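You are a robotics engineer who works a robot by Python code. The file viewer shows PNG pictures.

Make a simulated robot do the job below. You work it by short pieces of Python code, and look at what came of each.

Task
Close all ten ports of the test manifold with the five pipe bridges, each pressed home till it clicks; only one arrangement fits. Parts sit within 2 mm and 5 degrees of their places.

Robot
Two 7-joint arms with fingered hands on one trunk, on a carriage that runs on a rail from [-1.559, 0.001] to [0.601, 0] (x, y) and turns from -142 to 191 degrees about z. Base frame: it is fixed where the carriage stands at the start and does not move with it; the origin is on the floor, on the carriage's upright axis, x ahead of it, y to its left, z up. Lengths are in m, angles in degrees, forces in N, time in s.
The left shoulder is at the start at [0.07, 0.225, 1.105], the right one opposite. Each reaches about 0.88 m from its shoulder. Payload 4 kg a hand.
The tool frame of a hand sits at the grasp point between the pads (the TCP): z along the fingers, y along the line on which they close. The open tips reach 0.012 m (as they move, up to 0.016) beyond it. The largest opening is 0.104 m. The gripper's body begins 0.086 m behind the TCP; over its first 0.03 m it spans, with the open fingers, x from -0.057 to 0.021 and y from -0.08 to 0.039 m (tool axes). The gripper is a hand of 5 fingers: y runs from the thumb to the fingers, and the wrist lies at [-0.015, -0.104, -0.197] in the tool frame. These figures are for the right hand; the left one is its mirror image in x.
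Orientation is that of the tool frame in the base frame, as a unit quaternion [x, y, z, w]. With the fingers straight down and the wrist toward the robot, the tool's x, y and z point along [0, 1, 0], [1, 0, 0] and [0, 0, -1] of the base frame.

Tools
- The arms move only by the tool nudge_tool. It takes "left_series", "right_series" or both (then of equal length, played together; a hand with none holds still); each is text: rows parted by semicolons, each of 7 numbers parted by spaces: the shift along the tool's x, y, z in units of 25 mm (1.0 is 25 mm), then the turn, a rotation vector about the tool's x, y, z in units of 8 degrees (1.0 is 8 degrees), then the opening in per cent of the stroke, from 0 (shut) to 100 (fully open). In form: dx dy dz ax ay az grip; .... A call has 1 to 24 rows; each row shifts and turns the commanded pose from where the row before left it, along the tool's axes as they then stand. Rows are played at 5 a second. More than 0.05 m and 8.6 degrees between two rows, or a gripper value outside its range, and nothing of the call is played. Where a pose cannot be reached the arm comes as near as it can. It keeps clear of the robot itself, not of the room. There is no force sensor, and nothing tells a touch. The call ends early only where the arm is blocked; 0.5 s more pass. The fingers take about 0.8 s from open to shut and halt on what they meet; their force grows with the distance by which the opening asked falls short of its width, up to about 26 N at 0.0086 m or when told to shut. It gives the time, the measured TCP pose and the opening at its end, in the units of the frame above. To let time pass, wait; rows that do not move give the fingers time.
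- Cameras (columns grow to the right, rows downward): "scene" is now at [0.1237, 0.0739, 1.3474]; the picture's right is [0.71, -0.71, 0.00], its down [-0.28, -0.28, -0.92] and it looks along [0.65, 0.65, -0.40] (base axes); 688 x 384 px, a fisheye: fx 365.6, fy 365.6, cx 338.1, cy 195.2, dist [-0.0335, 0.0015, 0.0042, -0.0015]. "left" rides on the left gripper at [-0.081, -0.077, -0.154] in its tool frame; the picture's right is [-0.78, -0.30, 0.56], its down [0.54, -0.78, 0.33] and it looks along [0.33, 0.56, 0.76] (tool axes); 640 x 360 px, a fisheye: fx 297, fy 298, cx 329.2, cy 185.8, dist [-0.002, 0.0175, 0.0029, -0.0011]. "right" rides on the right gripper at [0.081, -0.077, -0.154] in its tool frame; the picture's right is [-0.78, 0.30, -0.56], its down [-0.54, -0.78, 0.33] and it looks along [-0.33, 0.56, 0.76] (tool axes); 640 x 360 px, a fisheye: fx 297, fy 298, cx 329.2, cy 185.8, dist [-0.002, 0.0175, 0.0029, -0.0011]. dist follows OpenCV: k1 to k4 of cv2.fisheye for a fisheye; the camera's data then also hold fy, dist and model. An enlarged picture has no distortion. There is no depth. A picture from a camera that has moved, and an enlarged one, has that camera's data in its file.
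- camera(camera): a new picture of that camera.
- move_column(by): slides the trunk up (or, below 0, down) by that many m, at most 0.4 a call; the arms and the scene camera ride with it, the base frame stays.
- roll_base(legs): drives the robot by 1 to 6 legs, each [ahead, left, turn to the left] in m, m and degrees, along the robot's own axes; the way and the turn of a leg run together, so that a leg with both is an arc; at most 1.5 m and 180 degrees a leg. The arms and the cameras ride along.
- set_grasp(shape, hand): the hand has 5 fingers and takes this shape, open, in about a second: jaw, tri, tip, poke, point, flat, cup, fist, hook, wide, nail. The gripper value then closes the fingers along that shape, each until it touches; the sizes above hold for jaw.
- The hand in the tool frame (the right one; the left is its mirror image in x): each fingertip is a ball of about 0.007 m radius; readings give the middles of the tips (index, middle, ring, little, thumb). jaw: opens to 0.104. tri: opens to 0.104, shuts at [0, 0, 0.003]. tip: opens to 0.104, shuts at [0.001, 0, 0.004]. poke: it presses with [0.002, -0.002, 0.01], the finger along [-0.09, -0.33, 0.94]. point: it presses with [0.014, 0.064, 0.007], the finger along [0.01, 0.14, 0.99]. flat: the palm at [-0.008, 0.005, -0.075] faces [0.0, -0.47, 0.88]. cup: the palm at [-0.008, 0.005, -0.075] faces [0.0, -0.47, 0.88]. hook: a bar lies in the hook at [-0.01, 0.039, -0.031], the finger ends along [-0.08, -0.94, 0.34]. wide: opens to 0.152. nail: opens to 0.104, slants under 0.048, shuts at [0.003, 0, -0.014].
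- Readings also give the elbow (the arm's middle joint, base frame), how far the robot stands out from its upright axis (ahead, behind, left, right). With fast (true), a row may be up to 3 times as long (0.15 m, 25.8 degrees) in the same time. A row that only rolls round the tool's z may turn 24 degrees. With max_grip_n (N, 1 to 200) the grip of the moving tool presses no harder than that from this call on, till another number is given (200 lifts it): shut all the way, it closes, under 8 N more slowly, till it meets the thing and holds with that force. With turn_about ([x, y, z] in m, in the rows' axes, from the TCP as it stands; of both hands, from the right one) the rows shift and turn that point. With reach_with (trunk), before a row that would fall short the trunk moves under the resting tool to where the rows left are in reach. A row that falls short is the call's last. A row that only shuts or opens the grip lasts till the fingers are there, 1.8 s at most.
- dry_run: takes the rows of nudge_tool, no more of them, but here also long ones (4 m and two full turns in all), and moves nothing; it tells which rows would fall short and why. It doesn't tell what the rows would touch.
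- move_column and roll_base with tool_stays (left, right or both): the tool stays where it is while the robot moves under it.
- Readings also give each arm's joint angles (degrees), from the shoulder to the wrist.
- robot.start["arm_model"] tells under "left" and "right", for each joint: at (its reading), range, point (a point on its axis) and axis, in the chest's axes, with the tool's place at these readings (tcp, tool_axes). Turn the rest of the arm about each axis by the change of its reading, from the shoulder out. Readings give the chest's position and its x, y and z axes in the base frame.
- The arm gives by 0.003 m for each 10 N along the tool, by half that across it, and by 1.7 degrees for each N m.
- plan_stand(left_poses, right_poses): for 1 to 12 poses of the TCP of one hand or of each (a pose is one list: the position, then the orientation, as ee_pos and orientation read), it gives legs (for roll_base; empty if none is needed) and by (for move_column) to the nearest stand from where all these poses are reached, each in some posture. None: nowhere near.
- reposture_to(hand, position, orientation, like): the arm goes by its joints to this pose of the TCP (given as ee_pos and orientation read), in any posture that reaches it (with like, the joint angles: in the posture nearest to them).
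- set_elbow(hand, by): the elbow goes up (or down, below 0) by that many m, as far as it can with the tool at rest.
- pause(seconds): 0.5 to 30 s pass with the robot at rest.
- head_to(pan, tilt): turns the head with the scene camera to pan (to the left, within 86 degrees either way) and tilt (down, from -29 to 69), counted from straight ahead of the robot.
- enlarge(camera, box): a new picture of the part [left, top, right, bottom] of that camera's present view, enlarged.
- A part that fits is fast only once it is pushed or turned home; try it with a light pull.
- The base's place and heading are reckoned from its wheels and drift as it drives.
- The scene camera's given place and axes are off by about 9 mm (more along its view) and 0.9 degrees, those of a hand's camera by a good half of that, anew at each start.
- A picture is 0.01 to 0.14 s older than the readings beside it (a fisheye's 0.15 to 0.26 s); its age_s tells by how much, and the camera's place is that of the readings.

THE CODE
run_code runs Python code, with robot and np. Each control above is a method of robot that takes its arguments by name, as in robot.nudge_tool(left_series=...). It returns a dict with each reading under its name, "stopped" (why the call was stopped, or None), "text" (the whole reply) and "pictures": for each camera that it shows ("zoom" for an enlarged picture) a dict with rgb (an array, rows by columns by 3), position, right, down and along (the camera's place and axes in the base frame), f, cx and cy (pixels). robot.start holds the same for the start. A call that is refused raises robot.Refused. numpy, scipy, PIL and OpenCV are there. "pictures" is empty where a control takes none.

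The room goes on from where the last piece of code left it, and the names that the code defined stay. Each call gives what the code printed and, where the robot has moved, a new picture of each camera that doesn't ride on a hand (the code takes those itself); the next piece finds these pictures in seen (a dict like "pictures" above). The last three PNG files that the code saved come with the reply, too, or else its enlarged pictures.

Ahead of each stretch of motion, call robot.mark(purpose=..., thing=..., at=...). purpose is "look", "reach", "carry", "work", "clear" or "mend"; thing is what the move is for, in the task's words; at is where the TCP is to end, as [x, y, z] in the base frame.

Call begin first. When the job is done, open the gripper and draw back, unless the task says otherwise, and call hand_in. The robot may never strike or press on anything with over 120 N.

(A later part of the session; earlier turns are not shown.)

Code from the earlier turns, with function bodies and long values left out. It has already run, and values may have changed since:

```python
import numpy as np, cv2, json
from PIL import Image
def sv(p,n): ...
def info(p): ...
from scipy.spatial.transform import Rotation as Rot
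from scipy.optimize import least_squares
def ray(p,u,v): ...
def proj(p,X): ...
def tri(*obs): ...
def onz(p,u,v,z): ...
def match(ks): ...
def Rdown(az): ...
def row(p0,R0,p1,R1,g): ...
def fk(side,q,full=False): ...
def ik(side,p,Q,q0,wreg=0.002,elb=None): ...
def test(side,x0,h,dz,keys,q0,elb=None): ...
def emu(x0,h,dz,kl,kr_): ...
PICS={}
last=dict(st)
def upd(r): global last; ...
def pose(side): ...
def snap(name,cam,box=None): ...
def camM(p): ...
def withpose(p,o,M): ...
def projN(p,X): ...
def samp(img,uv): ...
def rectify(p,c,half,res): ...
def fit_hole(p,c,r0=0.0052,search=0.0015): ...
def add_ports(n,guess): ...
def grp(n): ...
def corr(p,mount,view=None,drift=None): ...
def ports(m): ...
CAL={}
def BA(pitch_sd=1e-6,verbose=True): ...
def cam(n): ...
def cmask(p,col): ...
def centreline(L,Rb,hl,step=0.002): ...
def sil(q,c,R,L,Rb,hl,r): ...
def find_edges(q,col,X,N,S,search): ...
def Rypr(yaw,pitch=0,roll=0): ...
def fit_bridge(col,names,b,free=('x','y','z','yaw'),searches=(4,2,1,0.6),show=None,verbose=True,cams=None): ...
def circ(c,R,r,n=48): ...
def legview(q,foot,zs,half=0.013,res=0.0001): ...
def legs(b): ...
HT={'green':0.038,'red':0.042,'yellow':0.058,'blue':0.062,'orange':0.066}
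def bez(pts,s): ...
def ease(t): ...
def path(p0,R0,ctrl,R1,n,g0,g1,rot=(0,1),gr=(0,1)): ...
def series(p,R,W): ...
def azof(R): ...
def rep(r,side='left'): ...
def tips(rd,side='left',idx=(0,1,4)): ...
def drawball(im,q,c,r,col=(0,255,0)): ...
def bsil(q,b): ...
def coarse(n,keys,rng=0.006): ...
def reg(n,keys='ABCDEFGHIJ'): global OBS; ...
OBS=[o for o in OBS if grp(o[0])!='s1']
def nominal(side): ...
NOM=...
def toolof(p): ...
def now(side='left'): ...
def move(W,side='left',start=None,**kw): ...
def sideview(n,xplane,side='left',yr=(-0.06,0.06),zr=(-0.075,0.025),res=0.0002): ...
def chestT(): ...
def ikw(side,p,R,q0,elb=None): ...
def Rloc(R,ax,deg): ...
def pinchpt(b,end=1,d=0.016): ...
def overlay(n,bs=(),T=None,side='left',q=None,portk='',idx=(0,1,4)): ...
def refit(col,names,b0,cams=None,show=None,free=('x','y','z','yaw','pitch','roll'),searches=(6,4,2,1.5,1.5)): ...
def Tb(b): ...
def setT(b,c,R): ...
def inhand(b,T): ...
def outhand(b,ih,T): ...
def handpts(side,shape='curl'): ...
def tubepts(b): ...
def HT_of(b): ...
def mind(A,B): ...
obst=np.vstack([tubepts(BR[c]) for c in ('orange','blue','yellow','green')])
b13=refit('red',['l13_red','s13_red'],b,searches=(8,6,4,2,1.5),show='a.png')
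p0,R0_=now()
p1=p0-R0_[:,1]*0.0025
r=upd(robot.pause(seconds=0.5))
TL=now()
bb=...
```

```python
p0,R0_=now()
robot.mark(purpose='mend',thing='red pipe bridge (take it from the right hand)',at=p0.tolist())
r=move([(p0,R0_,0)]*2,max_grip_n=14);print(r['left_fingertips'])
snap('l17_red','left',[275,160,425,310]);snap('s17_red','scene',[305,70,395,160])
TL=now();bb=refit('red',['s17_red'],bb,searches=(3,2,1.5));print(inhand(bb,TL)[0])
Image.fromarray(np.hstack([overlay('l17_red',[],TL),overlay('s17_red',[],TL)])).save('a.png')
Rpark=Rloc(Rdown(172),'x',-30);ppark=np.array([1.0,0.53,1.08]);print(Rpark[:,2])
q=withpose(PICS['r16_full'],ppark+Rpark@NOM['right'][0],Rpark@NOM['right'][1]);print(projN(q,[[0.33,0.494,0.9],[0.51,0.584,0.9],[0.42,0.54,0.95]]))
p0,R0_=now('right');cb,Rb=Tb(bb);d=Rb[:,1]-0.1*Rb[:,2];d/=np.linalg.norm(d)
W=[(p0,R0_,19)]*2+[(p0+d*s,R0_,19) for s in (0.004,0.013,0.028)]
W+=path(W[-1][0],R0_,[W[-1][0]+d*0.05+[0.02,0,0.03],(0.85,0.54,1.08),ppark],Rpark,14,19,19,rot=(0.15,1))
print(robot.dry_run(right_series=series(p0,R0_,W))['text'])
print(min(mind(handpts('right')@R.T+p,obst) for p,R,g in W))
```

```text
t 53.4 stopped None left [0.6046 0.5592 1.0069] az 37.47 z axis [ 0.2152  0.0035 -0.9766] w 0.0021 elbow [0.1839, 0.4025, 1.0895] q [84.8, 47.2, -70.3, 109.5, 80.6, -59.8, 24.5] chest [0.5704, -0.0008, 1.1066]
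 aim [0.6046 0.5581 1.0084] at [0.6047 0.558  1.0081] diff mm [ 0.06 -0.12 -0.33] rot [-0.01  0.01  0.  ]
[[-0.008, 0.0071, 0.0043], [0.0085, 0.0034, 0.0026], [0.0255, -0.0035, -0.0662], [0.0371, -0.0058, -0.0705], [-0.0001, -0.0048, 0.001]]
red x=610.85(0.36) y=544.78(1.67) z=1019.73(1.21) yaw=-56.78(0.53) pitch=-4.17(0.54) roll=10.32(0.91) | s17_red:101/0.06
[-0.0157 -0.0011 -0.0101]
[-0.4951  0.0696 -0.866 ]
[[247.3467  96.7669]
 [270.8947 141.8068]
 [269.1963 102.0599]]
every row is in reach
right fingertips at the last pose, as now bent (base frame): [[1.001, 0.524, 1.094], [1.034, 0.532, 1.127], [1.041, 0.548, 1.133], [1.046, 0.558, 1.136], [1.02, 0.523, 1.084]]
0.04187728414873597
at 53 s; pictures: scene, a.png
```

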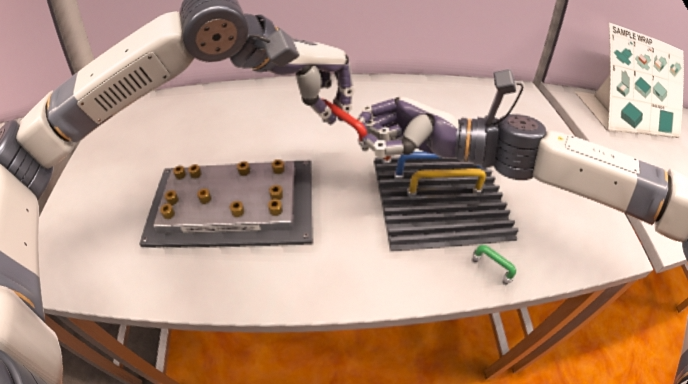

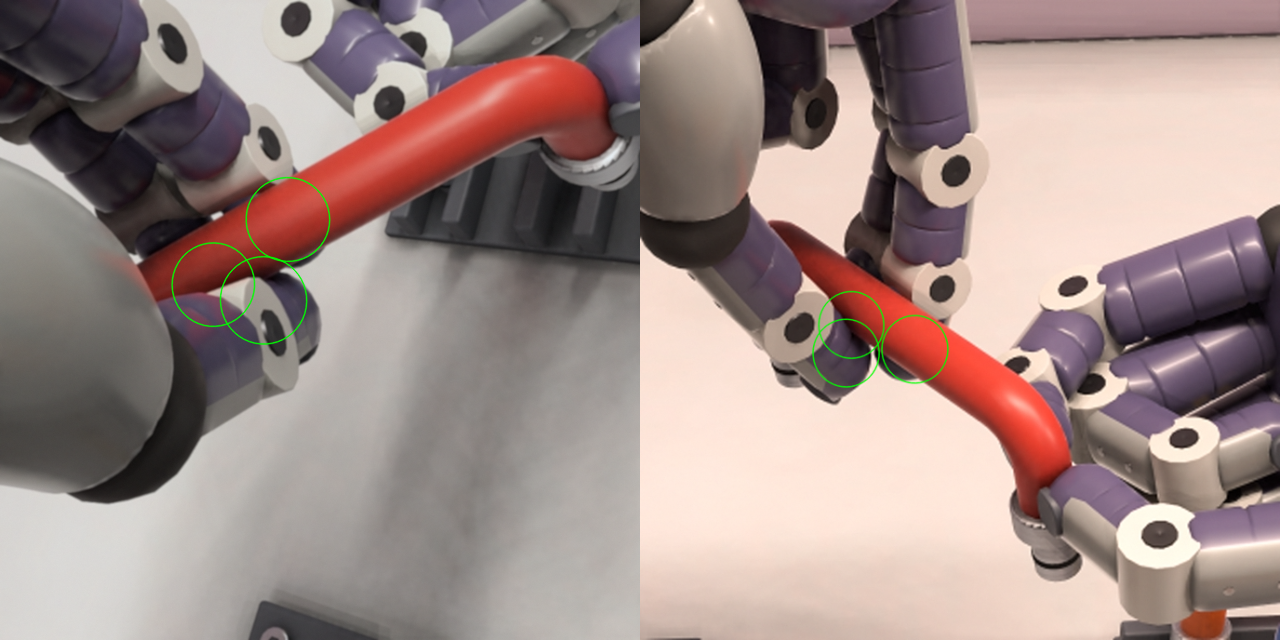

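```python
r=upd(robot.pause(seconds=0.6));print(r['left_fingertips'],r['left_width'],r['right_width'],r['right_fingertips'])
snap('l18_red','left',[275,160,425,310]);snap('s18_red','scene',[305,70,395,160]);snap('r18_red','right',[235,130,405,300])
TL=now();print(TL[0])
b18=refit('red',['s18_red'],bb,searches=(4,3,2,1.5));print(inhand(b18,TL))
b18=refit('red',['s18_red','l18_red'],b18,searches=(4,3,2,1.5));print(inhand(b18,TL))
Image.fromarray(np.hstack([overlay('l18_red',[],TL),overlay('s18_red',[],TL),overlay('r18_red',[],None)])).save('a.png')
```

```text
[[-0.0084, 0.0064, 0.0045], [0.0089, 0.003, 0.0019], [0.0255, -0.0035, -0.0662], [0.0371, -0.0058, -0.0705], [-0.0001, -0.0048, 0.001]] 0.0012 0.0039 [[0.005, 0.0076, -0.0128], [-0.0093, -0.0034, -0.0582], [-0.0247, -0.0053, -0.0649], [-0.0363, -0.0063, -0.0701], [0.001, -0.0146, -0.0141]]
[0.6048 0.558  1.008 ]
red x=611.79(0.35) y=545.74(1.73) z=1019.37(1.25) yaw=-58.13(0.49) pitch=-3.89(0.51) roll=9.50(0.95) | s18_red:100/0.06
(array([-0.0154,  0.0001, -0.0096]), array([[-0.9955, -0.0833, -0.0457],
       [-0.084 ,  0.9964,  0.0147],
       [ 0.0443,  0.0184, -0.9988]]))
red x=611.27(0.21) y=547.42(0.28) z=1018.70(0.29) yaw=-57.11(0.38) pitch=-2.94(0.44) roll=10.40(0.82) | s18_red:101/0.08 l18_red:80/0.10
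(array([-0.0136,  0.0005, -0.0091]), array([[-0.9955, -0.0696, -0.0637],
       [-0.0695,  0.9976, -0.0035],
       [ 0.0638,  0.001 , -0.998 ]]))
at 54 s; pictures: scene, a.png
```

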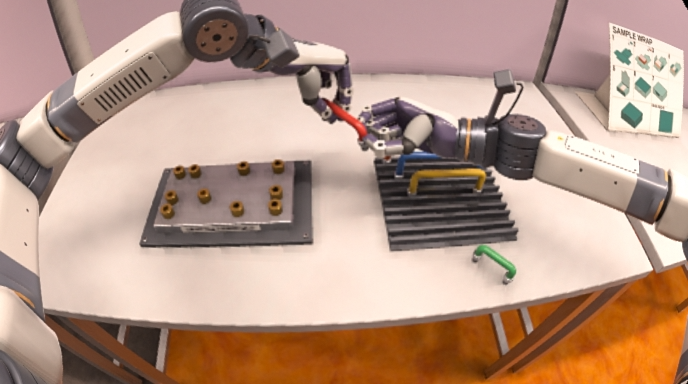

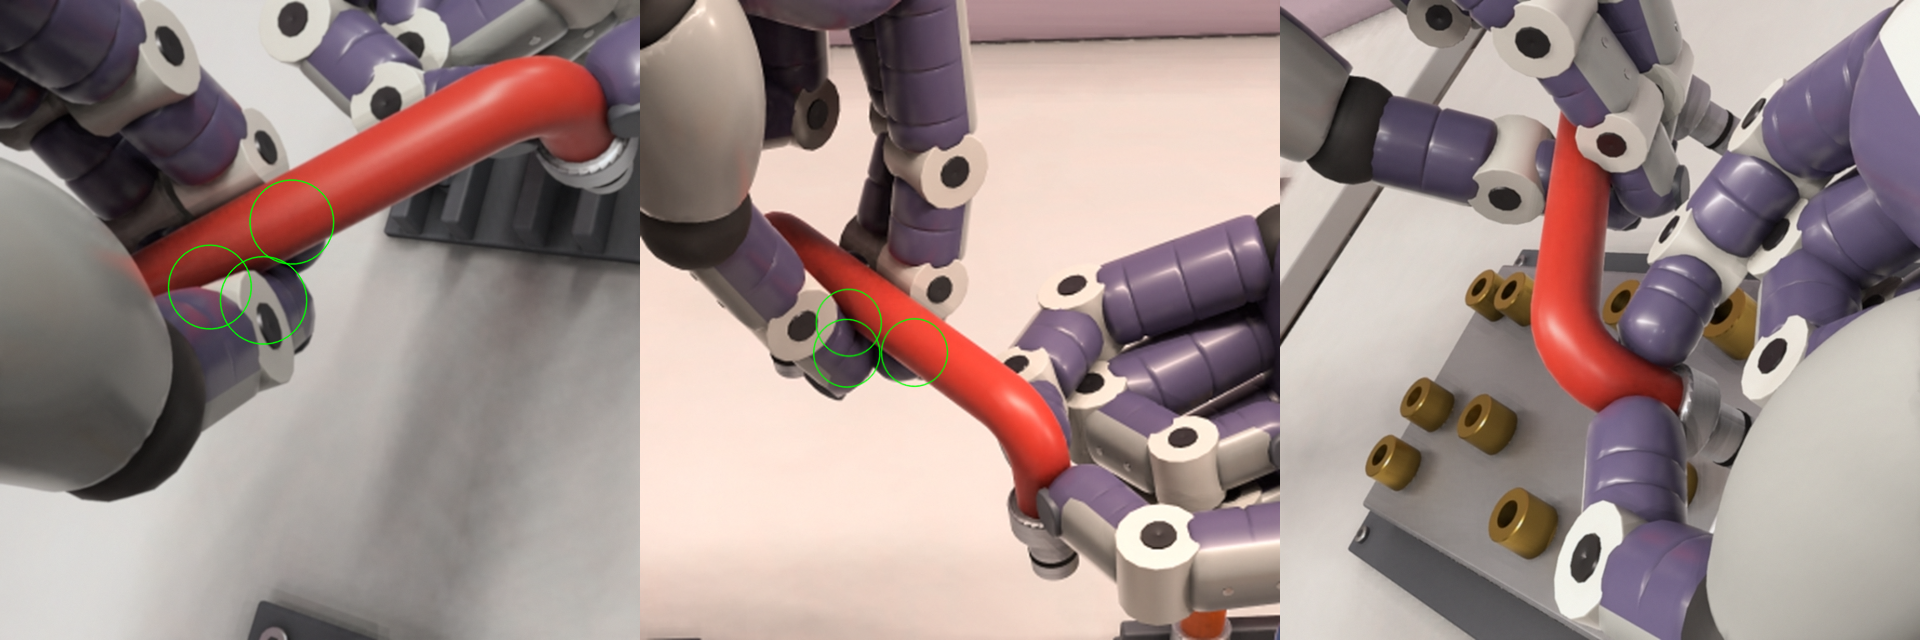

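```python
p0,R0_=now('right')
robot.mark(purpose='mend',thing='red pipe bridge (let go with the right hand)',at=p0.tolist())
r=move([(p0,R0_,19)]*4,'right');print(r['left_fingertips'],r['left_width'],r['right_fingertips'])
snap('l19_red','left',[275,160,425,310]);snap('s19_red','scene',[305,70,395,160]);snap('r19_red','right',[235,130,405,300])
TL=now();print(TL[0])
Image.fromarray(np.hstack([overlay('l19_red',[],TL),overlay('s19_red',[],TL),overlay('r19_red',[],None)])).save('a.png')
b19=refit('red',['s19_red','l19_red'],b18,searches=(6,4,3,2,1.5));print(inhand(b19,TL))
```

```text
t 55.6 stopped None right [0.6316 0.5145 1.0005] az 105.14 z axis [-0.9473 -0.2609 -0.1858] w 0.0207 elbow [1.0686, 0.2411, 1.0911] q [87.7, 41.7, -100.9, 100.6, 1.5, 19.9, 165.2] chest [0.5704, -0.0008, 1.1066]
 aim [0.6305 0.5152 0.9996] at [0.6309 0.5149 0.9992] diff mm [ 0.42 -0.21 -0.46] rot [-0.05 -0.01  0.01]
[[-0.0081, 0.0053, 0.0039], [0.0086, 0.0053, 0.0022], [0.0251, -0.0048, -0.0654], [0.0369, -0.0062, -0.071], [-0.0003, -0.0036, 0.0014]] 0.0001 [[0.0027, 0.0173, -0.0139], [-0.0091, -0.0044, -0.0482], [-0.0248, -0.0068, -0.0558], [-0.0354, -0.0092, -0.0621], [0.0015, -0.0185, -0.0154]]
[0.6044 0.5582 1.0083]
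red x=638.49(10.00) y=507.33(10.00) z=1018.29(10.00) yaw=6.57(10.00) pitch=60.28(10.00) roll=-74.57(10.00) | s19_red:0/0.00 l19_red:0/0.00
(array([-0.062 , -0.0021, -0.0026]), array([[-0.133 ,  0.6995,  0.7021],
       [ 0.269 , -0.6563,  0.7049],
       [ 0.9539,  0.2826, -0.1009]]))
at 56 s; pictures: scene, a.png
```

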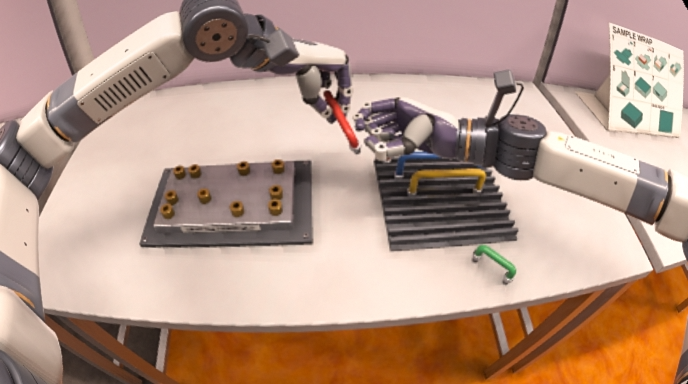

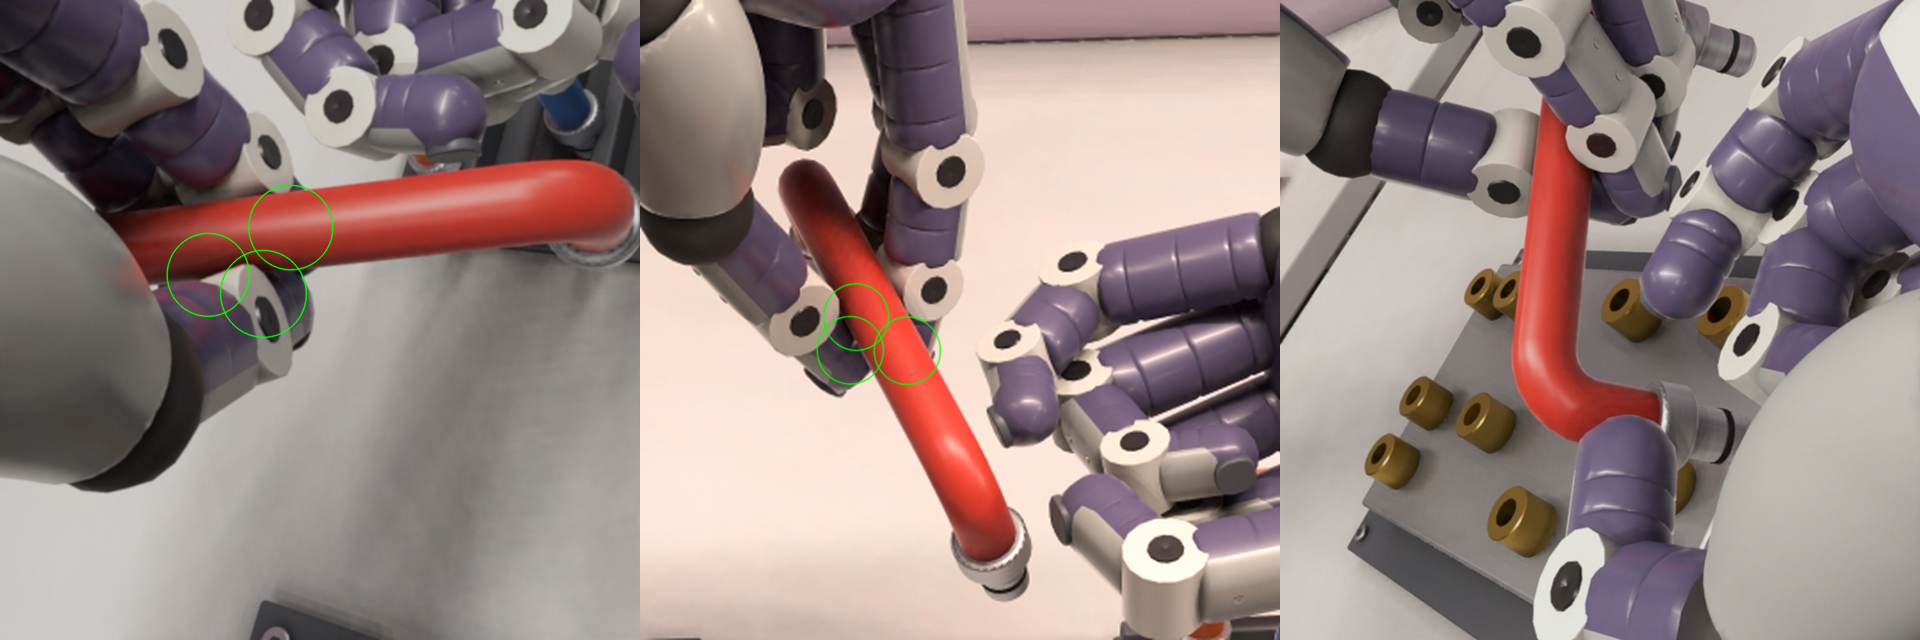

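```python
def rough(col,b0,obs,prior=None):
    # obs: list of (camdict, local point, (u,v))
    def f(x):
        c=x[:3];R=Rypr(*x[3:]);r=[]
        for q,P,uv in obs: r.append(projN(q,c+R@np.array(P))[0]-uv)
        r.append((x-x0)*np.array([100,100,100,.05,.05,.05]));return np.concatenate(r)
    x0=np.array([b0[k] for k in('x','y','z','yaw','pitch','roll')]);s=least_squares(f,x0,x_scale=[.001]*3+[1]*3)
    print('rough',np.round(s.fun[:-6],1),s.x);return dict(b0,**dict(zip(('x','y','z','yaw','pitch','roll'),s.x)))
qs,ql=cam('s19_red'),cam('l19_red');k=688/640
b=rough('red',b18,[(qs,(0.045,0,-0.022),(349*k,543*k)),(ql,(0.045,0,-0.022),(590,215)),(qs,(-0.042,0,-0.003),(166*k,186*k)),(qs,(0.042,0,-0.003),(325*k,478*k)),(ql,(0.042,0,-0.003),(570,197))])
b19=refit('red',['s19_red','l19_red'],b,searches=(6,4,3,2,1.5),show='a.png');print(inhand(b19,TL))
```

```text
rough [ 0.2 -4.4  1.   1.7  0.3  0.6  1.3  2.  -0.2  0.2] [  0.6079   0.5459   1.0208 -69.7448  13.0665  19.5976]
red x=607.99(0.41) y=545.33(0.86) z=1019.97(0.48) yaw=-71.91(0.31) pitch=9.96(0.65) roll=22.24(0.29) | s19_red:138/0.10 l19_red:81/0.10
(array([-0.0139, -0.0029, -0.0106]), array([[-0.9073, -0.393 , -0.1498],
       [-0.3507,  0.9036, -0.2461],
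       [ 0.2321, -0.1708, -0.9576]]))
at 56 s; pictures: a.png
```

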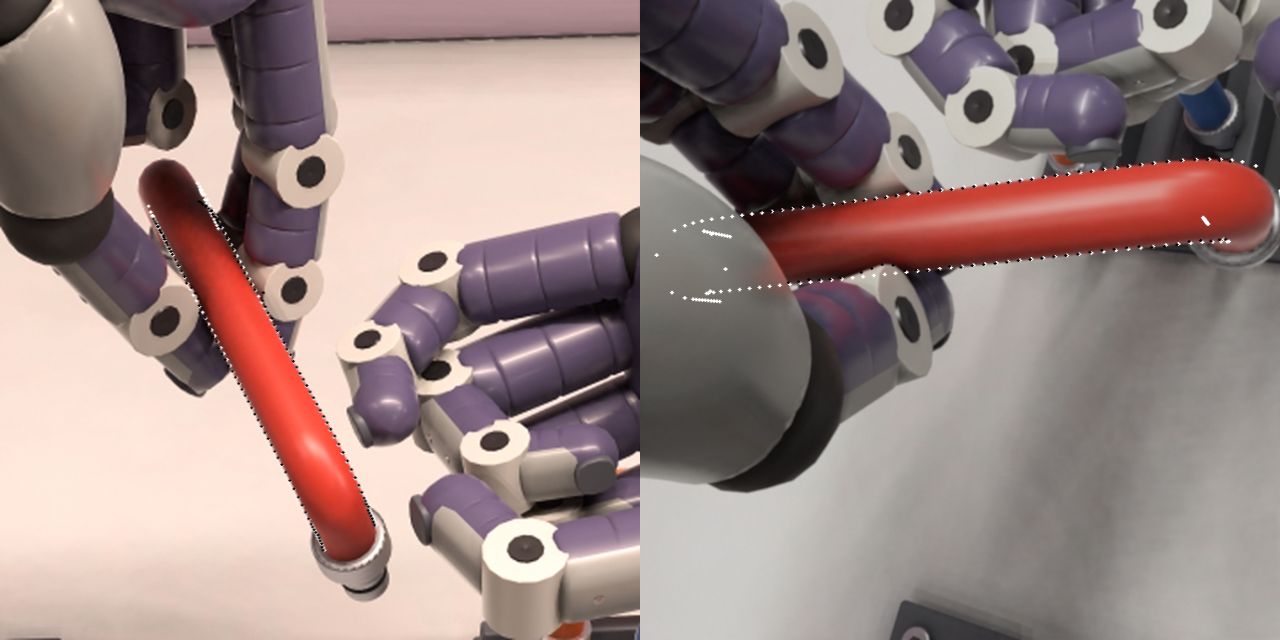

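```python
ih19=inhand(b19,TL)
p0,R0_=now('right');d=np.array([0.99,0.1,0.08])
W=path(p0,R0_,[p0+d*0.10,(0.85,0.54,1.08),ppark],Rpark,17,19,19,rot=(0.2,1))
print(robot.dry_run(right_series=series(p0,R0_,W))['text'].split('\n')[0],min(mind(handpts('right')@R.T+p,obst) for p,R,g in W))
robot.mark(purpose='clear',thing='red pipe bridge',at=ppark.tolist())
r=move(W,'right');print(r['left_fingertips'])
snap('l20_red','left',[285,160,445,320]);snap('s20_red','scene',[305,75,395,165]);sv(snap('r20_full','right'),'b.png')
TL=now();print(TL[0])
b20=refit('red',['s20_red','l20_red'],b19,searches=(6,4,3,2,1.5),show='a.png');print(inhand(b20,TL))
```

```text
every row is in reach 0.042022675690830874
Traceback (most recent call last):
  File "code52", line 7, in <module>
    r=move(W,'right');print(r['left_fingertips'])
  File "code23", line 4, in move
    r=upd(robot.nudge_tool(**{side+'_series':series(p,R,W)},**kw));rep(r,side)
          ~~~~~~~~~~~~~~~~^^^^^^^^^^^^^^^^^^^^^^^^^^^^^^^^^^^^^^^
Refused: row 10 steps farther than a row can; nothing moved
at 56 s; pictures: scene
```

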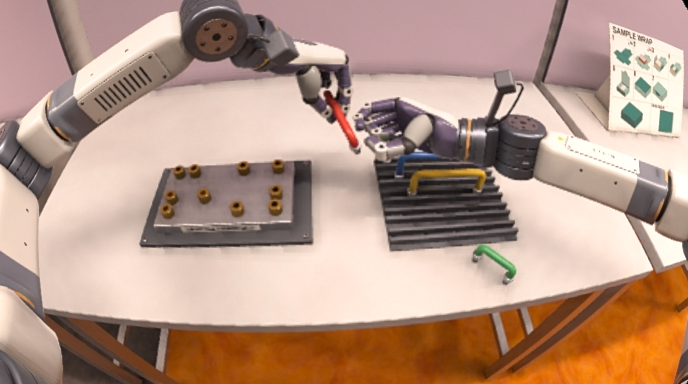

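```python
def steps(p,R,W):
    m=[0,0]
    for q,Q,g in W:
        m=[max(m[0],np.linalg.norm(q-p)),max(m[1],np.degrees(Rot.from_matrix(R.T@Q).magnitude()))];p,R=q,Q
    return m
W=path(p0,R0_,[p0+d*0.10,(0.85,0.54,1.08),ppark],Rpark,19,19,19,rot=(0.15,1));print(steps(p0,R0_,W))
robot.mark(purpose='clear',thing='red pipe bridge',at=ppark.tolist())
r=move(W,'right');print(r['left_fingertips'])
snap('l20_red','left',[285,160,445,320]);snap('s20_red','scene',[305,75,395,165]);sv(snap('r20_full','right'),'b.png')
TL=now();print(TL[0])
b20=refit('red',['s20_red','l20_red'],b19,searches=(6,4,3,2,1.5),show='a.png');print(inhand(b20,TL))
```

```text
[np.float64(0.02649165621717142), np.float64(7.371420326631035)]
t 59.9 stopped None right [0.9997 0.5273 1.0783] az 171.94 z axis [-0.4986  0.0707 -0.8639] w 0.0207 elbow [1.0811, 0.2187, 1.1549] q [102.1, 45.2, -97.0, 40.2, -17.6, 101.3, 93.5] chest [0.57, -0.0012, 1.1023]
 aim [1.   0.53 1.08] at [1.0002 0.5275 1.0785] diff mm [ 0.17 -2.51 -1.46] rot [0.09 0.12 0.1 ]
[[-0.0081, 0.0053, 0.0039], [0.0086, 0.0053, 0.0022], [0.0251, -0.0048, -0.0654], [0.0369, -0.0062, -0.071], [-0.0003, -0.0036, 0.0014]]
[0.6044 0.5583 1.0079]
red x=608.60(0.54) y=544.88(1.16) z=1018.64(0.58) yaw=-71.85(0.36) pitch=10.41(0.74) roll=22.25(0.36) | s20_red:137/0.12 l20_red:84/0.08
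(array([-0.0146, -0.0029, -0.0096]), array([[-0.9052, -0.3949, -0.1568],
       [-0.3507,  0.9028, -0.2489],
       [ 0.2399, -0.1703, -0.9557]]))
at 60 s; pictures: scene, b.png, a.png
```

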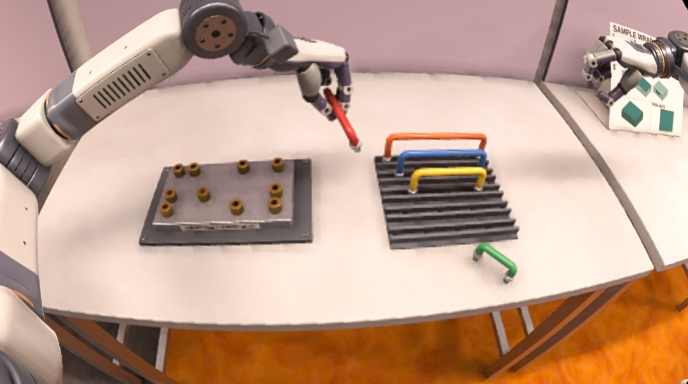

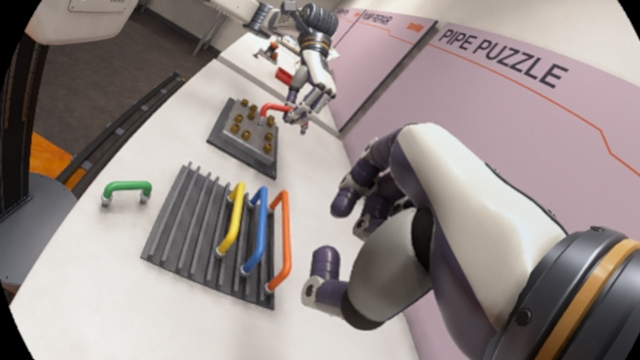

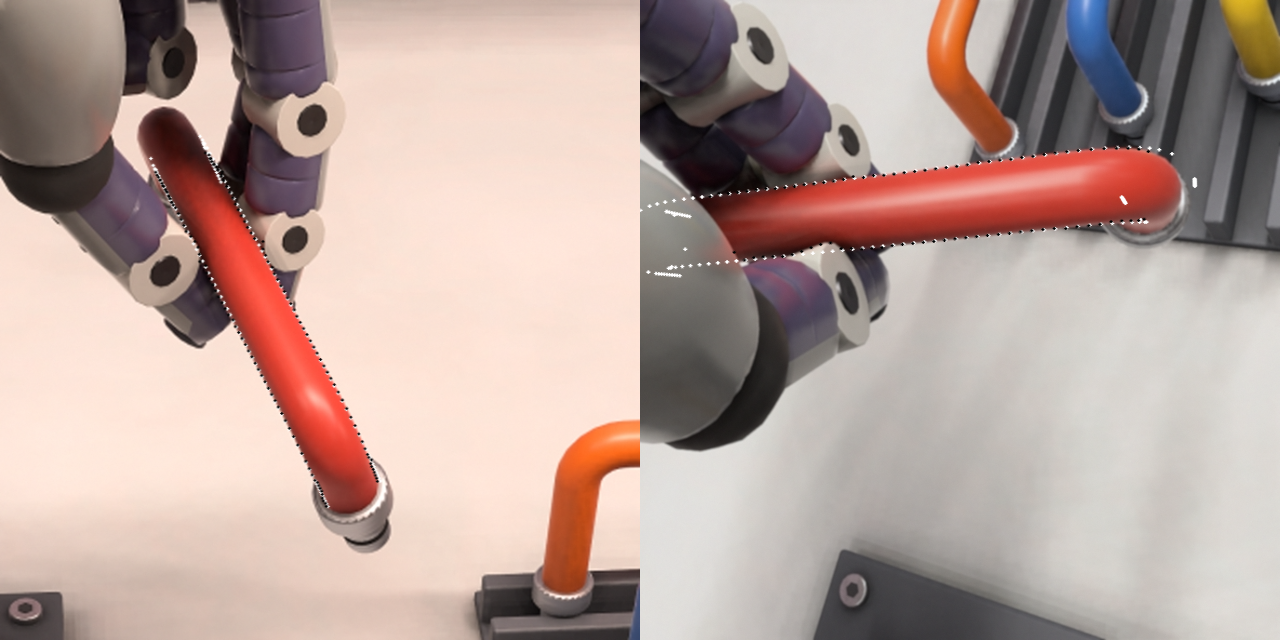

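```python
ih=inhand(b20,TL)
PAIR={'red':('J','D'),'green':('H','G'),'yellow':('E','B'),'blue':('I','C'),'orange':('F','A')}
def goal(col,h):
    a,b=[CAL['P'][k] for k in PAIR[col]];c=(a+b)/2+[0,0,HT[col]+h];return c,Rypr(np.degrees(np.arctan2(*(b-a)[[1,0]])))
def toolfor(c,R,ih): Rt=R@ih[1].T;return c-Rt@ih[0],Rt
pt,Rt=toolfor(*goal('red',0.010),ih);print(pt,azof(Rt),Rt[:,2])
p0,R0_=now()
W=path(p0,R0_,[(0.50,0.555,1.0),pt+[0,0,0.04],pt],Rt,12,0,0,rot=(0,0.8));W+=[W[-1]]
print(steps(p0,R0_,W),robot.dry_run(left_series=series(p0,R0_,W))['text'])
ikw('left',pt,Rt,last['left_joint angles'])
robot.mark(purpose='carry',thing='red pipe bridge',at=toolfor(*goal('red',-0.005),ih)[0].tolist())
r=move(W)
sv(snap('l21_full','left'),'a.png');sv(snap('r21_full','right'),'b.png')
```

```text
[0.4448 0.5517 0.9358] 21.31699703911197 [-0.17   -0.2401 -0.9557]
[np.float64(0.020711350550347066), np.float64(4.0027977590308685)] every row is in reach
left fingertips at the last pose, as now bent (base frame): [[0.452, 0.545, 0.931], [0.446, 0.561, 0.93], [0.442, 0.588, 0.995], [0.437, 0.6, 0.998], [0.441, 0.55, 0.934]]
left [0.445 0.552 0.936] [ 82  56 -72  98 101 -82 -11] err 0.00 elbow [0.14 0.37 1.08]
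t 62.6 stopped None left [0.4468 0.5523 0.9355] az 21.38 z axis [-0.1651 -0.2439 -0.9556] w 0.0 elbow [0.1412, 0.3719, 1.0885] q [84.3, 56.3, -74.6, 97.6, 102.2, -80.9, -11.4] chest [0.5705, -0.0002, 1.0992]
 aim [0.4448 0.5517 0.9358] at [0.4443 0.5523 0.9336] diff mm [-0.46  0.66 -2.22] rot [-0.32 -0.33  0.34]
at 63 s; pictures: scene, a.png, b.png
```

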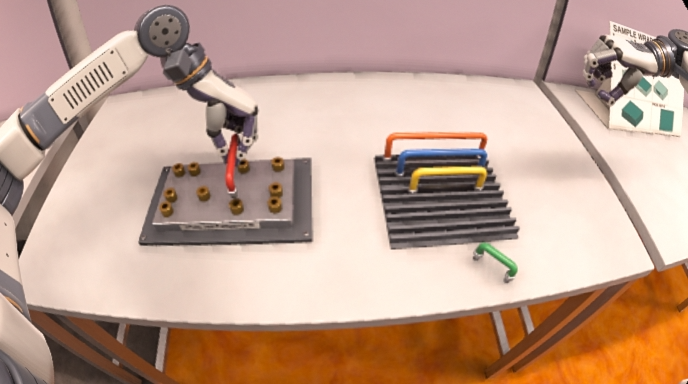

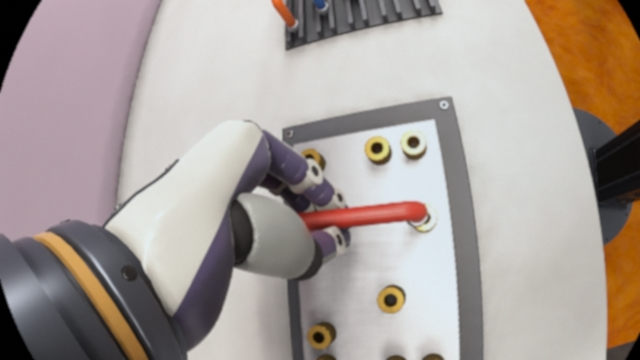

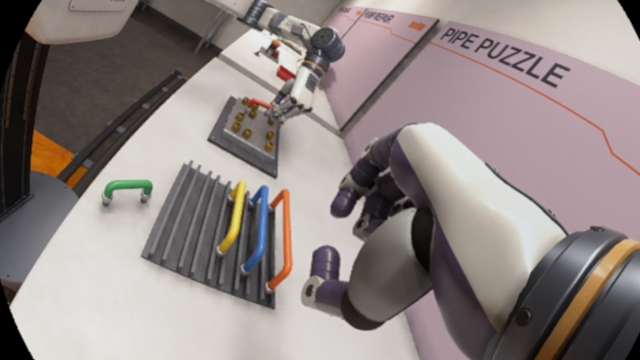

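```python
def localreg(names,keys='ABCDEFGHIJ',verbose=True):
    g=grp(names[0]);CAL['view'].pop(g,None);global OBS
    saved=OBS;OBS=[]
    import io,contextlib
    with contextlib.redirect_stdout(io.StringIO()):
        for n in names: add_ports(n,coarse(n,keys))
    ob=OBS;OBS=saved
    if not ob: print(g,'no ports');return
    def f(v,rep=False):
        r=[]
        for n,k,u,w in ob:
            p=PICS[n];q=corr(p,CAL['mount'][p['cam']],v);X=CAL['P'][k];d=(X-q['position'])@q['along']
            r.append((projN(q,X)[0]-[u,w])*d/p['f']*1000/0.08)
        if rep: return np.array(r)*0.08
        return np.concatenate(r+[v/np.array([.0015]*3+[.003]*3)])
    s=least_squares(f,np.zeros(6),x_scale=0.001,loss='soft_l1',f_scale=2.5);CAL['view'][g]=s.x;LOBS[g]=ob
    if verbose: print(g,''.join(o[1] for o in ob),'rms %.3f max %.3f'%(np.sqrt((f(s.x,True)**2).mean()),np.abs(f(s.x,True)).max()),np.round(s.x[:3]*1000,1),np.round(np.degrees(s.x[3:]),2))
LOBS={}
def boxfor(camname,pts,pad=8):
    p=dict(robot.camera(camera=camname)['pictures'][camname]);p['cam']=camname;q=corr(p,CAL['mount'][camname]);H,W=p['rgb'].shape[:2]
    u=projN(q,np.array(pts));lo=np.maximum(u.min(0)-pad,0);hi=np.minimum(u.max(0)+pad,[W,H]);return [*lo,*hi]
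def plugsil(q,b):
    c,R=Tb(b);H=HT_of(b);out=[]
    for sg in (-1,1):
        for dz,r in ((H,0.0042),(H-0.0055,0.0051),(H-0.014,0.008),(H-0.020,0.008)):
            out.append(projN(q,circ(c+R@[sg*b['L']/2,0,-dz],R,r)))
    return out
def view(n,b,keys='',size=640):
    q=cam(n);im=q['rgb'].copy()
    for u in plugsil(q,b): cv2.polylines(im,[np.round(u*16).astype(np.int32)],False,(0,255,0),1,cv2.LINE_AA,4)
    for u in projN(q,bsil(q,b)[0]): cv2.circle(im,tuple(np.round(u*16).astype(int)),14,(0,255,255),-1,cv2.LINE_AA,4)
    for k in keys: cv2.polylines(im,[np.round(projN(q,circ(CAL['P'][k],np.eye(3),0.0053))*16).astype(np.int32)],False,(255,0,255),1,cv2.LINE_AA,4)
    return cv2.resize(im,(size,size))
def tipsof(b):
    c,R=Tb(b);return [c+R@[sg*b['L']/2,0,-HT_of(b)] for sg in(-1,1)]
def report(col,b):
    for k,t in zip(PAIR[col],tipsof(b)): print('  plug',k,'off mm',np.round((t-CAL['P'][k])*1000,2))
    print('  yaw %.2f pitch %.2f roll %.2f'%(b['yaw']-np.degrees(np.arctan2(*goal(col,0)[1][[1,0],0])),b['pitch'],b['roll']))
def look(i,col,b,free,cams='slr'):
    P=CAL['P'];bp=list(tubepts(b))+[P[k] for k in PAIR[col]];names=[]
    if 's' in cams:
        snap('s%d_L'%i,'scene',boxfor('scene',[P[k] for k in 'EFGHI'],12));snap('s%d_R'%i,'scene',boxfor('scene',[P[k] for k in 'ABCDJ'],12));snap('s%d_b'%i,'scene',boxfor('scene',bp,9))
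        localreg(['s%d_L'%i,'s%d_R'%i],free.get('s',free['all']));names.append('s%d_b'%i)
    if 'l' in cams:
        ks=free.get('l',free['all'])
        snap('l%d_P'%i,'left',boxfor('left',[P[k] for k in ks],18));snap('l%d_b'%i,'left',boxfor('left',bp,14))
        localreg(['l%d_P'%i],ks);names.append('l%d_b'%i)
    if 'r' in cams:
        snap('r%d_b'%i,'right',boxfor('right',bp+list(P.values()),6));localreg(['r%d_b'%i],free.get('r',free['all']));names.append('r%d_b'%i)
    return names
b=outhand(b20,ih,now())
names=look(21,'red',b,{'all':'ABCEFGHI','l':'ABEI'})
b21=refit('red',names,b,searches=(4,3,2,1.5));report('red',b21)
Image.fromarray(np.hstack([view(n,b21,'DJ') for n in names])).save('a.png')
```

```text
s21 EFGHIABC rms 0.011 max 0.032 [-0.5 -0.2  0.1] [ 0.01 -0.02 -0.02]
l21 ABEI rms 0.014 max 0.033 [-0.2 -1.1  5.6] [-0.07 -0.05 -0.06]
r21 ABCEF rms 0.032 max 0.069 [-1.1  2.5 -0.6] [-0.16  0.06  0.02]
red x=448.94(0.04) y=539.72(0.09) z=949.38(0.09) yaw=-88.96(0.09) pitch=8.71(0.22) roll=-0.56(0.32) | s21_b:124/0.28 l21_b:78/0.23 r21_b:83/0.14
  plug J off mm [-1.85  5.76 18.66]
  plug D off mm [-0.37  6.81  5.04]
  yaw 0.95 pitch 8.71 roll -0.56
at 63 s; pictures: a.png
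```

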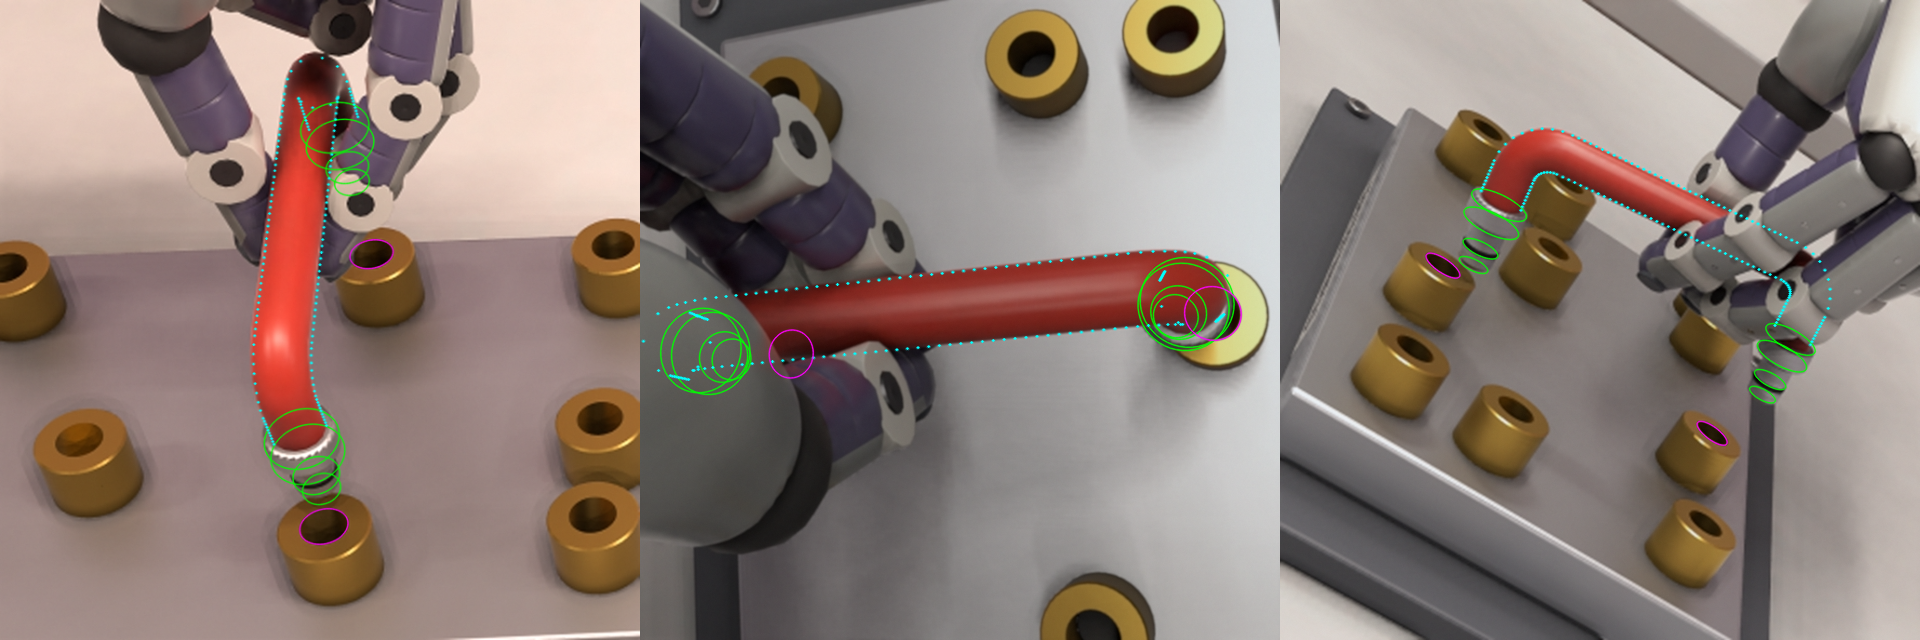

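```python
def settle(t=0.6): return upd(robot.pause(seconds=t))
settle()
names=look(22,'red',b21,{'all':'ABCEFGHIJ','l':'ABEI'})
b22=refit('red',names,b21,searches=(4,3,2,1.5));report('red',b22)
TL=now();print(TL[0],inhand(b22,TL),last['left_fingertips'])
Image.fromarray(np.hstack([view(n,b22,'DJ') for n in names])).save('a.png')
```

```text
s22 EFGHIABC rms 0.010 max 0.025 [-0.4 -0.3  0.2] [ 0.01 -0.02 -0.03]
l22 ABEI rms 0.009 max 0.017 [-0.2 -1.1  1.3] [-0.08 -0.02 -0.05]
r22 ABCEFJ rms 0.027 max 0.042 [-1.1  2.8 -0.7] [-0.19  0.06  0.03]
red x=449.08(0.02) y=540.49(0.07) z=947.20(0.04) yaw=-89.33(0.06) pitch=8.26(0.14) roll=0.01(0.24) | s22_b:120/0.07 l22_b:79/0.07 r22_b:85/0.07
  plug J off mm [-0.96  6.28 16.09]
  plug D off mm [-0.06  7.22  3.15]
  yaw 0.58 pitch 8.26 roll 0.01
[0.4445 0.5525 0.934 ] (array([-0.0148, -0.0034, -0.0104]), array([[-0.8732, -0.3903, -0.2918],
       [-0.3071,  0.9056, -0.2924],
       [ 0.3784, -0.1657, -0.9107]])) [[-0.0081, 0.0053, 0.0039], [0.0086, 0.0053, 0.0022], [0.0251, -0.0048, -0.0654], [0.0369, -0.0062, -0.071], [-0.0003, -0.0036, 0.0014]]
at 63 s; pictures: scene, a.png
```

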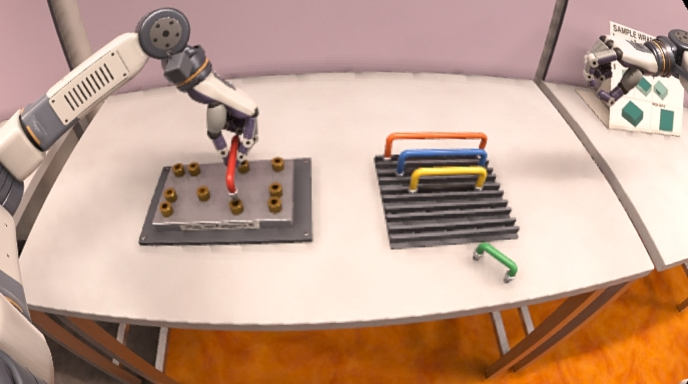

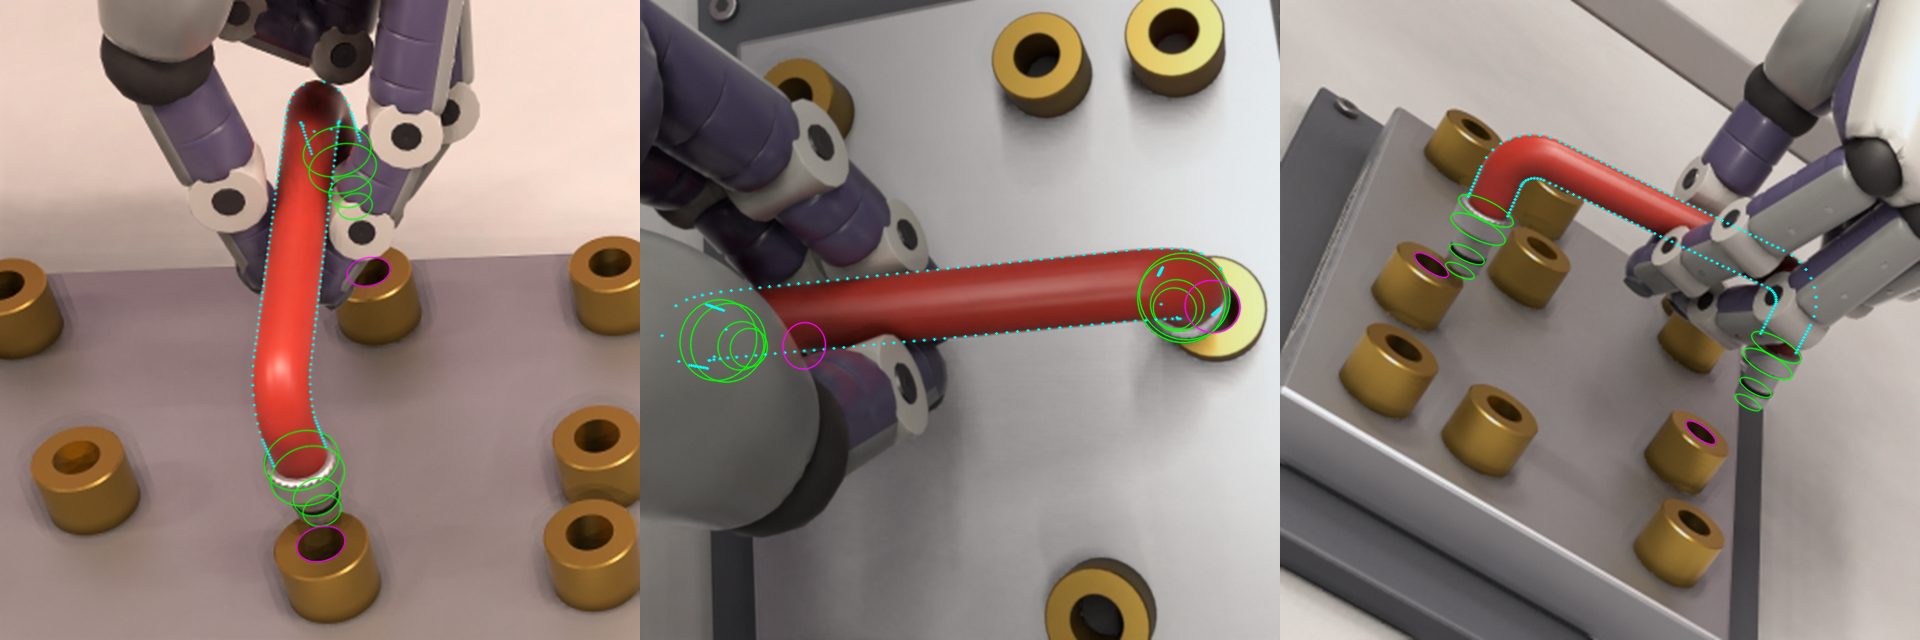

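```python
snap('l22_same','left',[285,160,445,320])
A_=PICS['l20_red']['rgb'].astype(float);B_=PICS['l22_same']['rgb'].astype(float)
m1=cmask(PICS['l20_red'],'red');m2=cmask(PICS['l22_same'],'red')
Image.fromarray(np.hstack([A_,B_,np.stack([m1,m2,m2],-1)*255]).astype(np.uint8)).save('a.png')
```

```text
at 63 s; pictures: a.png
```

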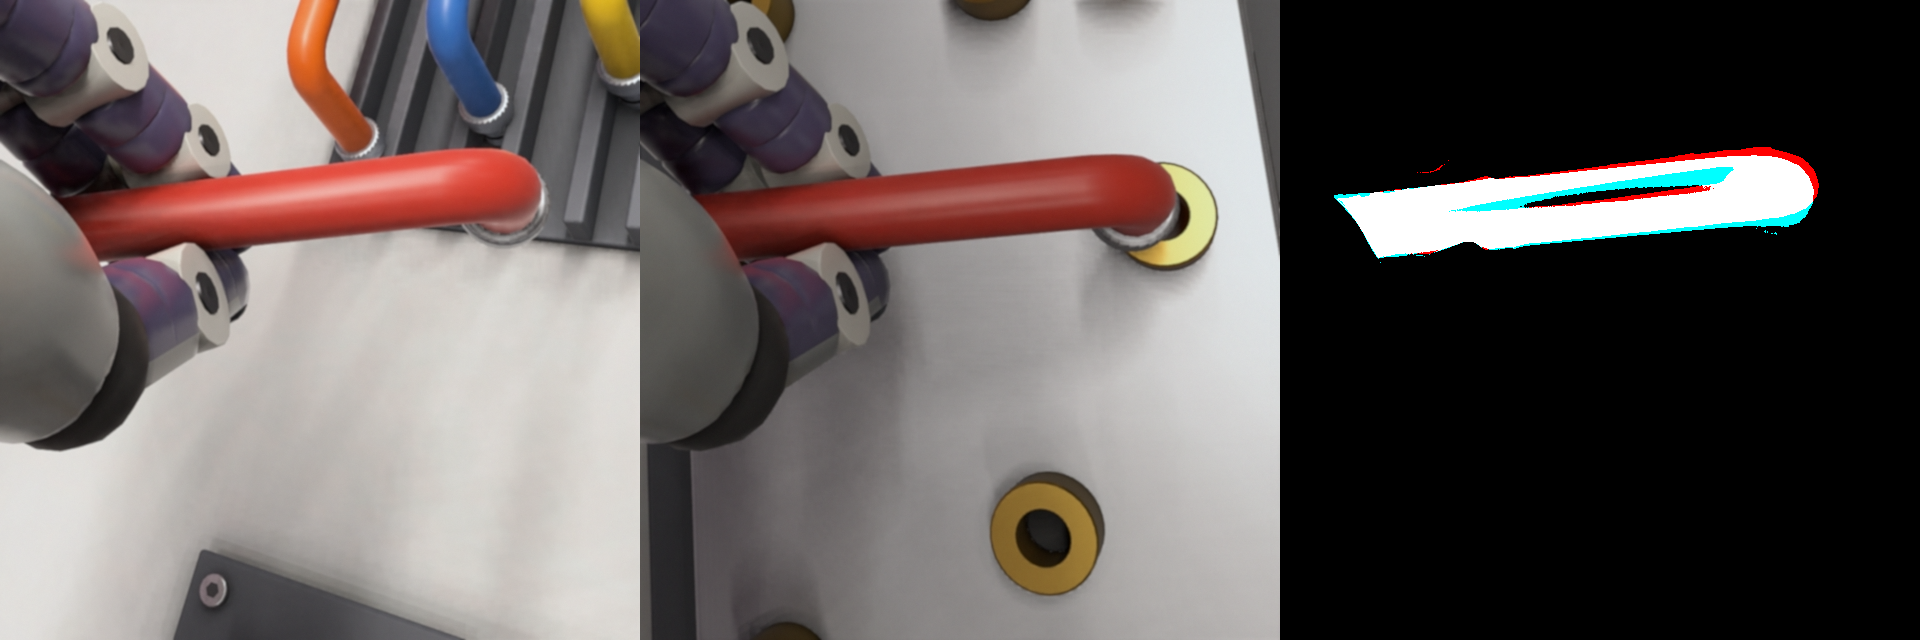

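```python
def correct(col,b,h,n=4,side='left',g=0):
    T=now(side);ih=inhand(b,T);c,R=Tb(b);c1,R1=goal(col,h)
    Wb=path(c,R,[c1],R1,n,g,g);return [(*toolfor(cc,RR,ih),gg) for cc,RR,gg in Wb],ih
W,ih=correct('red',b22,0.008)
robot.mark(purpose='carry',thing='red pipe bridge',at=W[-1][0].tolist())
r=move(W);settle()
names=look(23,'red',outhand(b22,ih,now()),{'all':'ABCEFGHI','l':'ABEI'})
b23=refit('red',names,outhand(b22,ih,now()),searches=(6,4,3,2,1.5));report('red',b23)
TL=now();print(TL[0],inhand(b23,TL),last['left_fingertips'])
Image.fromarray(np.hstack([view(n,b23,'DJ') for n in names])).save('a.png')
```

```text
t 64.5 stopped None left [0.4463 0.5497 0.9329] az 18.41 z axis [-0.1688 -0.3773 -0.9106] w 0.0 elbow [0.1574, 0.3795, 1.0838] q [83.7, 53.1, -74.7, 90.7, 107.5, -86.2, -13.4] chest [0.5706, -0.0003, 1.0992]
 aim [0.4451 0.5498 0.9312] at [0.4453 0.549  0.9324] diff mm [ 0.19 -0.79  1.23] rot [-0.01  0.1  -0.38]
s23 EFGHIABC rms 0.007 max 0.012 [-0.2 -0.2  0.1] [ 0.01 -0.01 -0.03]
l23 ABEI rms 0.010 max 0.020 [-0.3 -0.1 -0. ] [-0.04 -0.03  0.03]
r23 ABCEF rms 0.030 max 0.065 [-0.9  2.5 -0.9] [-0.17  0.07  0.02]
red x=449.43(0.02) y=539.81(0.06) z=945.59(0.04) yaw=-90.32(0.05) pitch=0.99(0.12) roll=-0.28(0.25) | s23_b:114/0.05 l23_b:79/0.03 r23_b:86/0.07
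  plug J off mm [0.02 0.75 8.36]
  plug D off mm [-0.62  0.76  6.81]
  yaw -0.41 pitch 0.99 roll -0.28
[0.4452 0.5491 0.9323] (array([-0.0136, -0.0028, -0.0093]), array([[-0.8681, -0.3897, -0.3076],
       [-0.3027,  0.9065, -0.2942],
       [ 0.3935, -0.1623, -0.9049]])) [[-0.0081, 0.0053, 0.0039], [0.0086, 0.0053, 0.0022], [0.0251, -0.0048, -0.0654], [0.0369, -0.0062, -0.071], [-0.0003, -0.0036, 0.0014]]
at 65 s; pictures: scene, a.png
```

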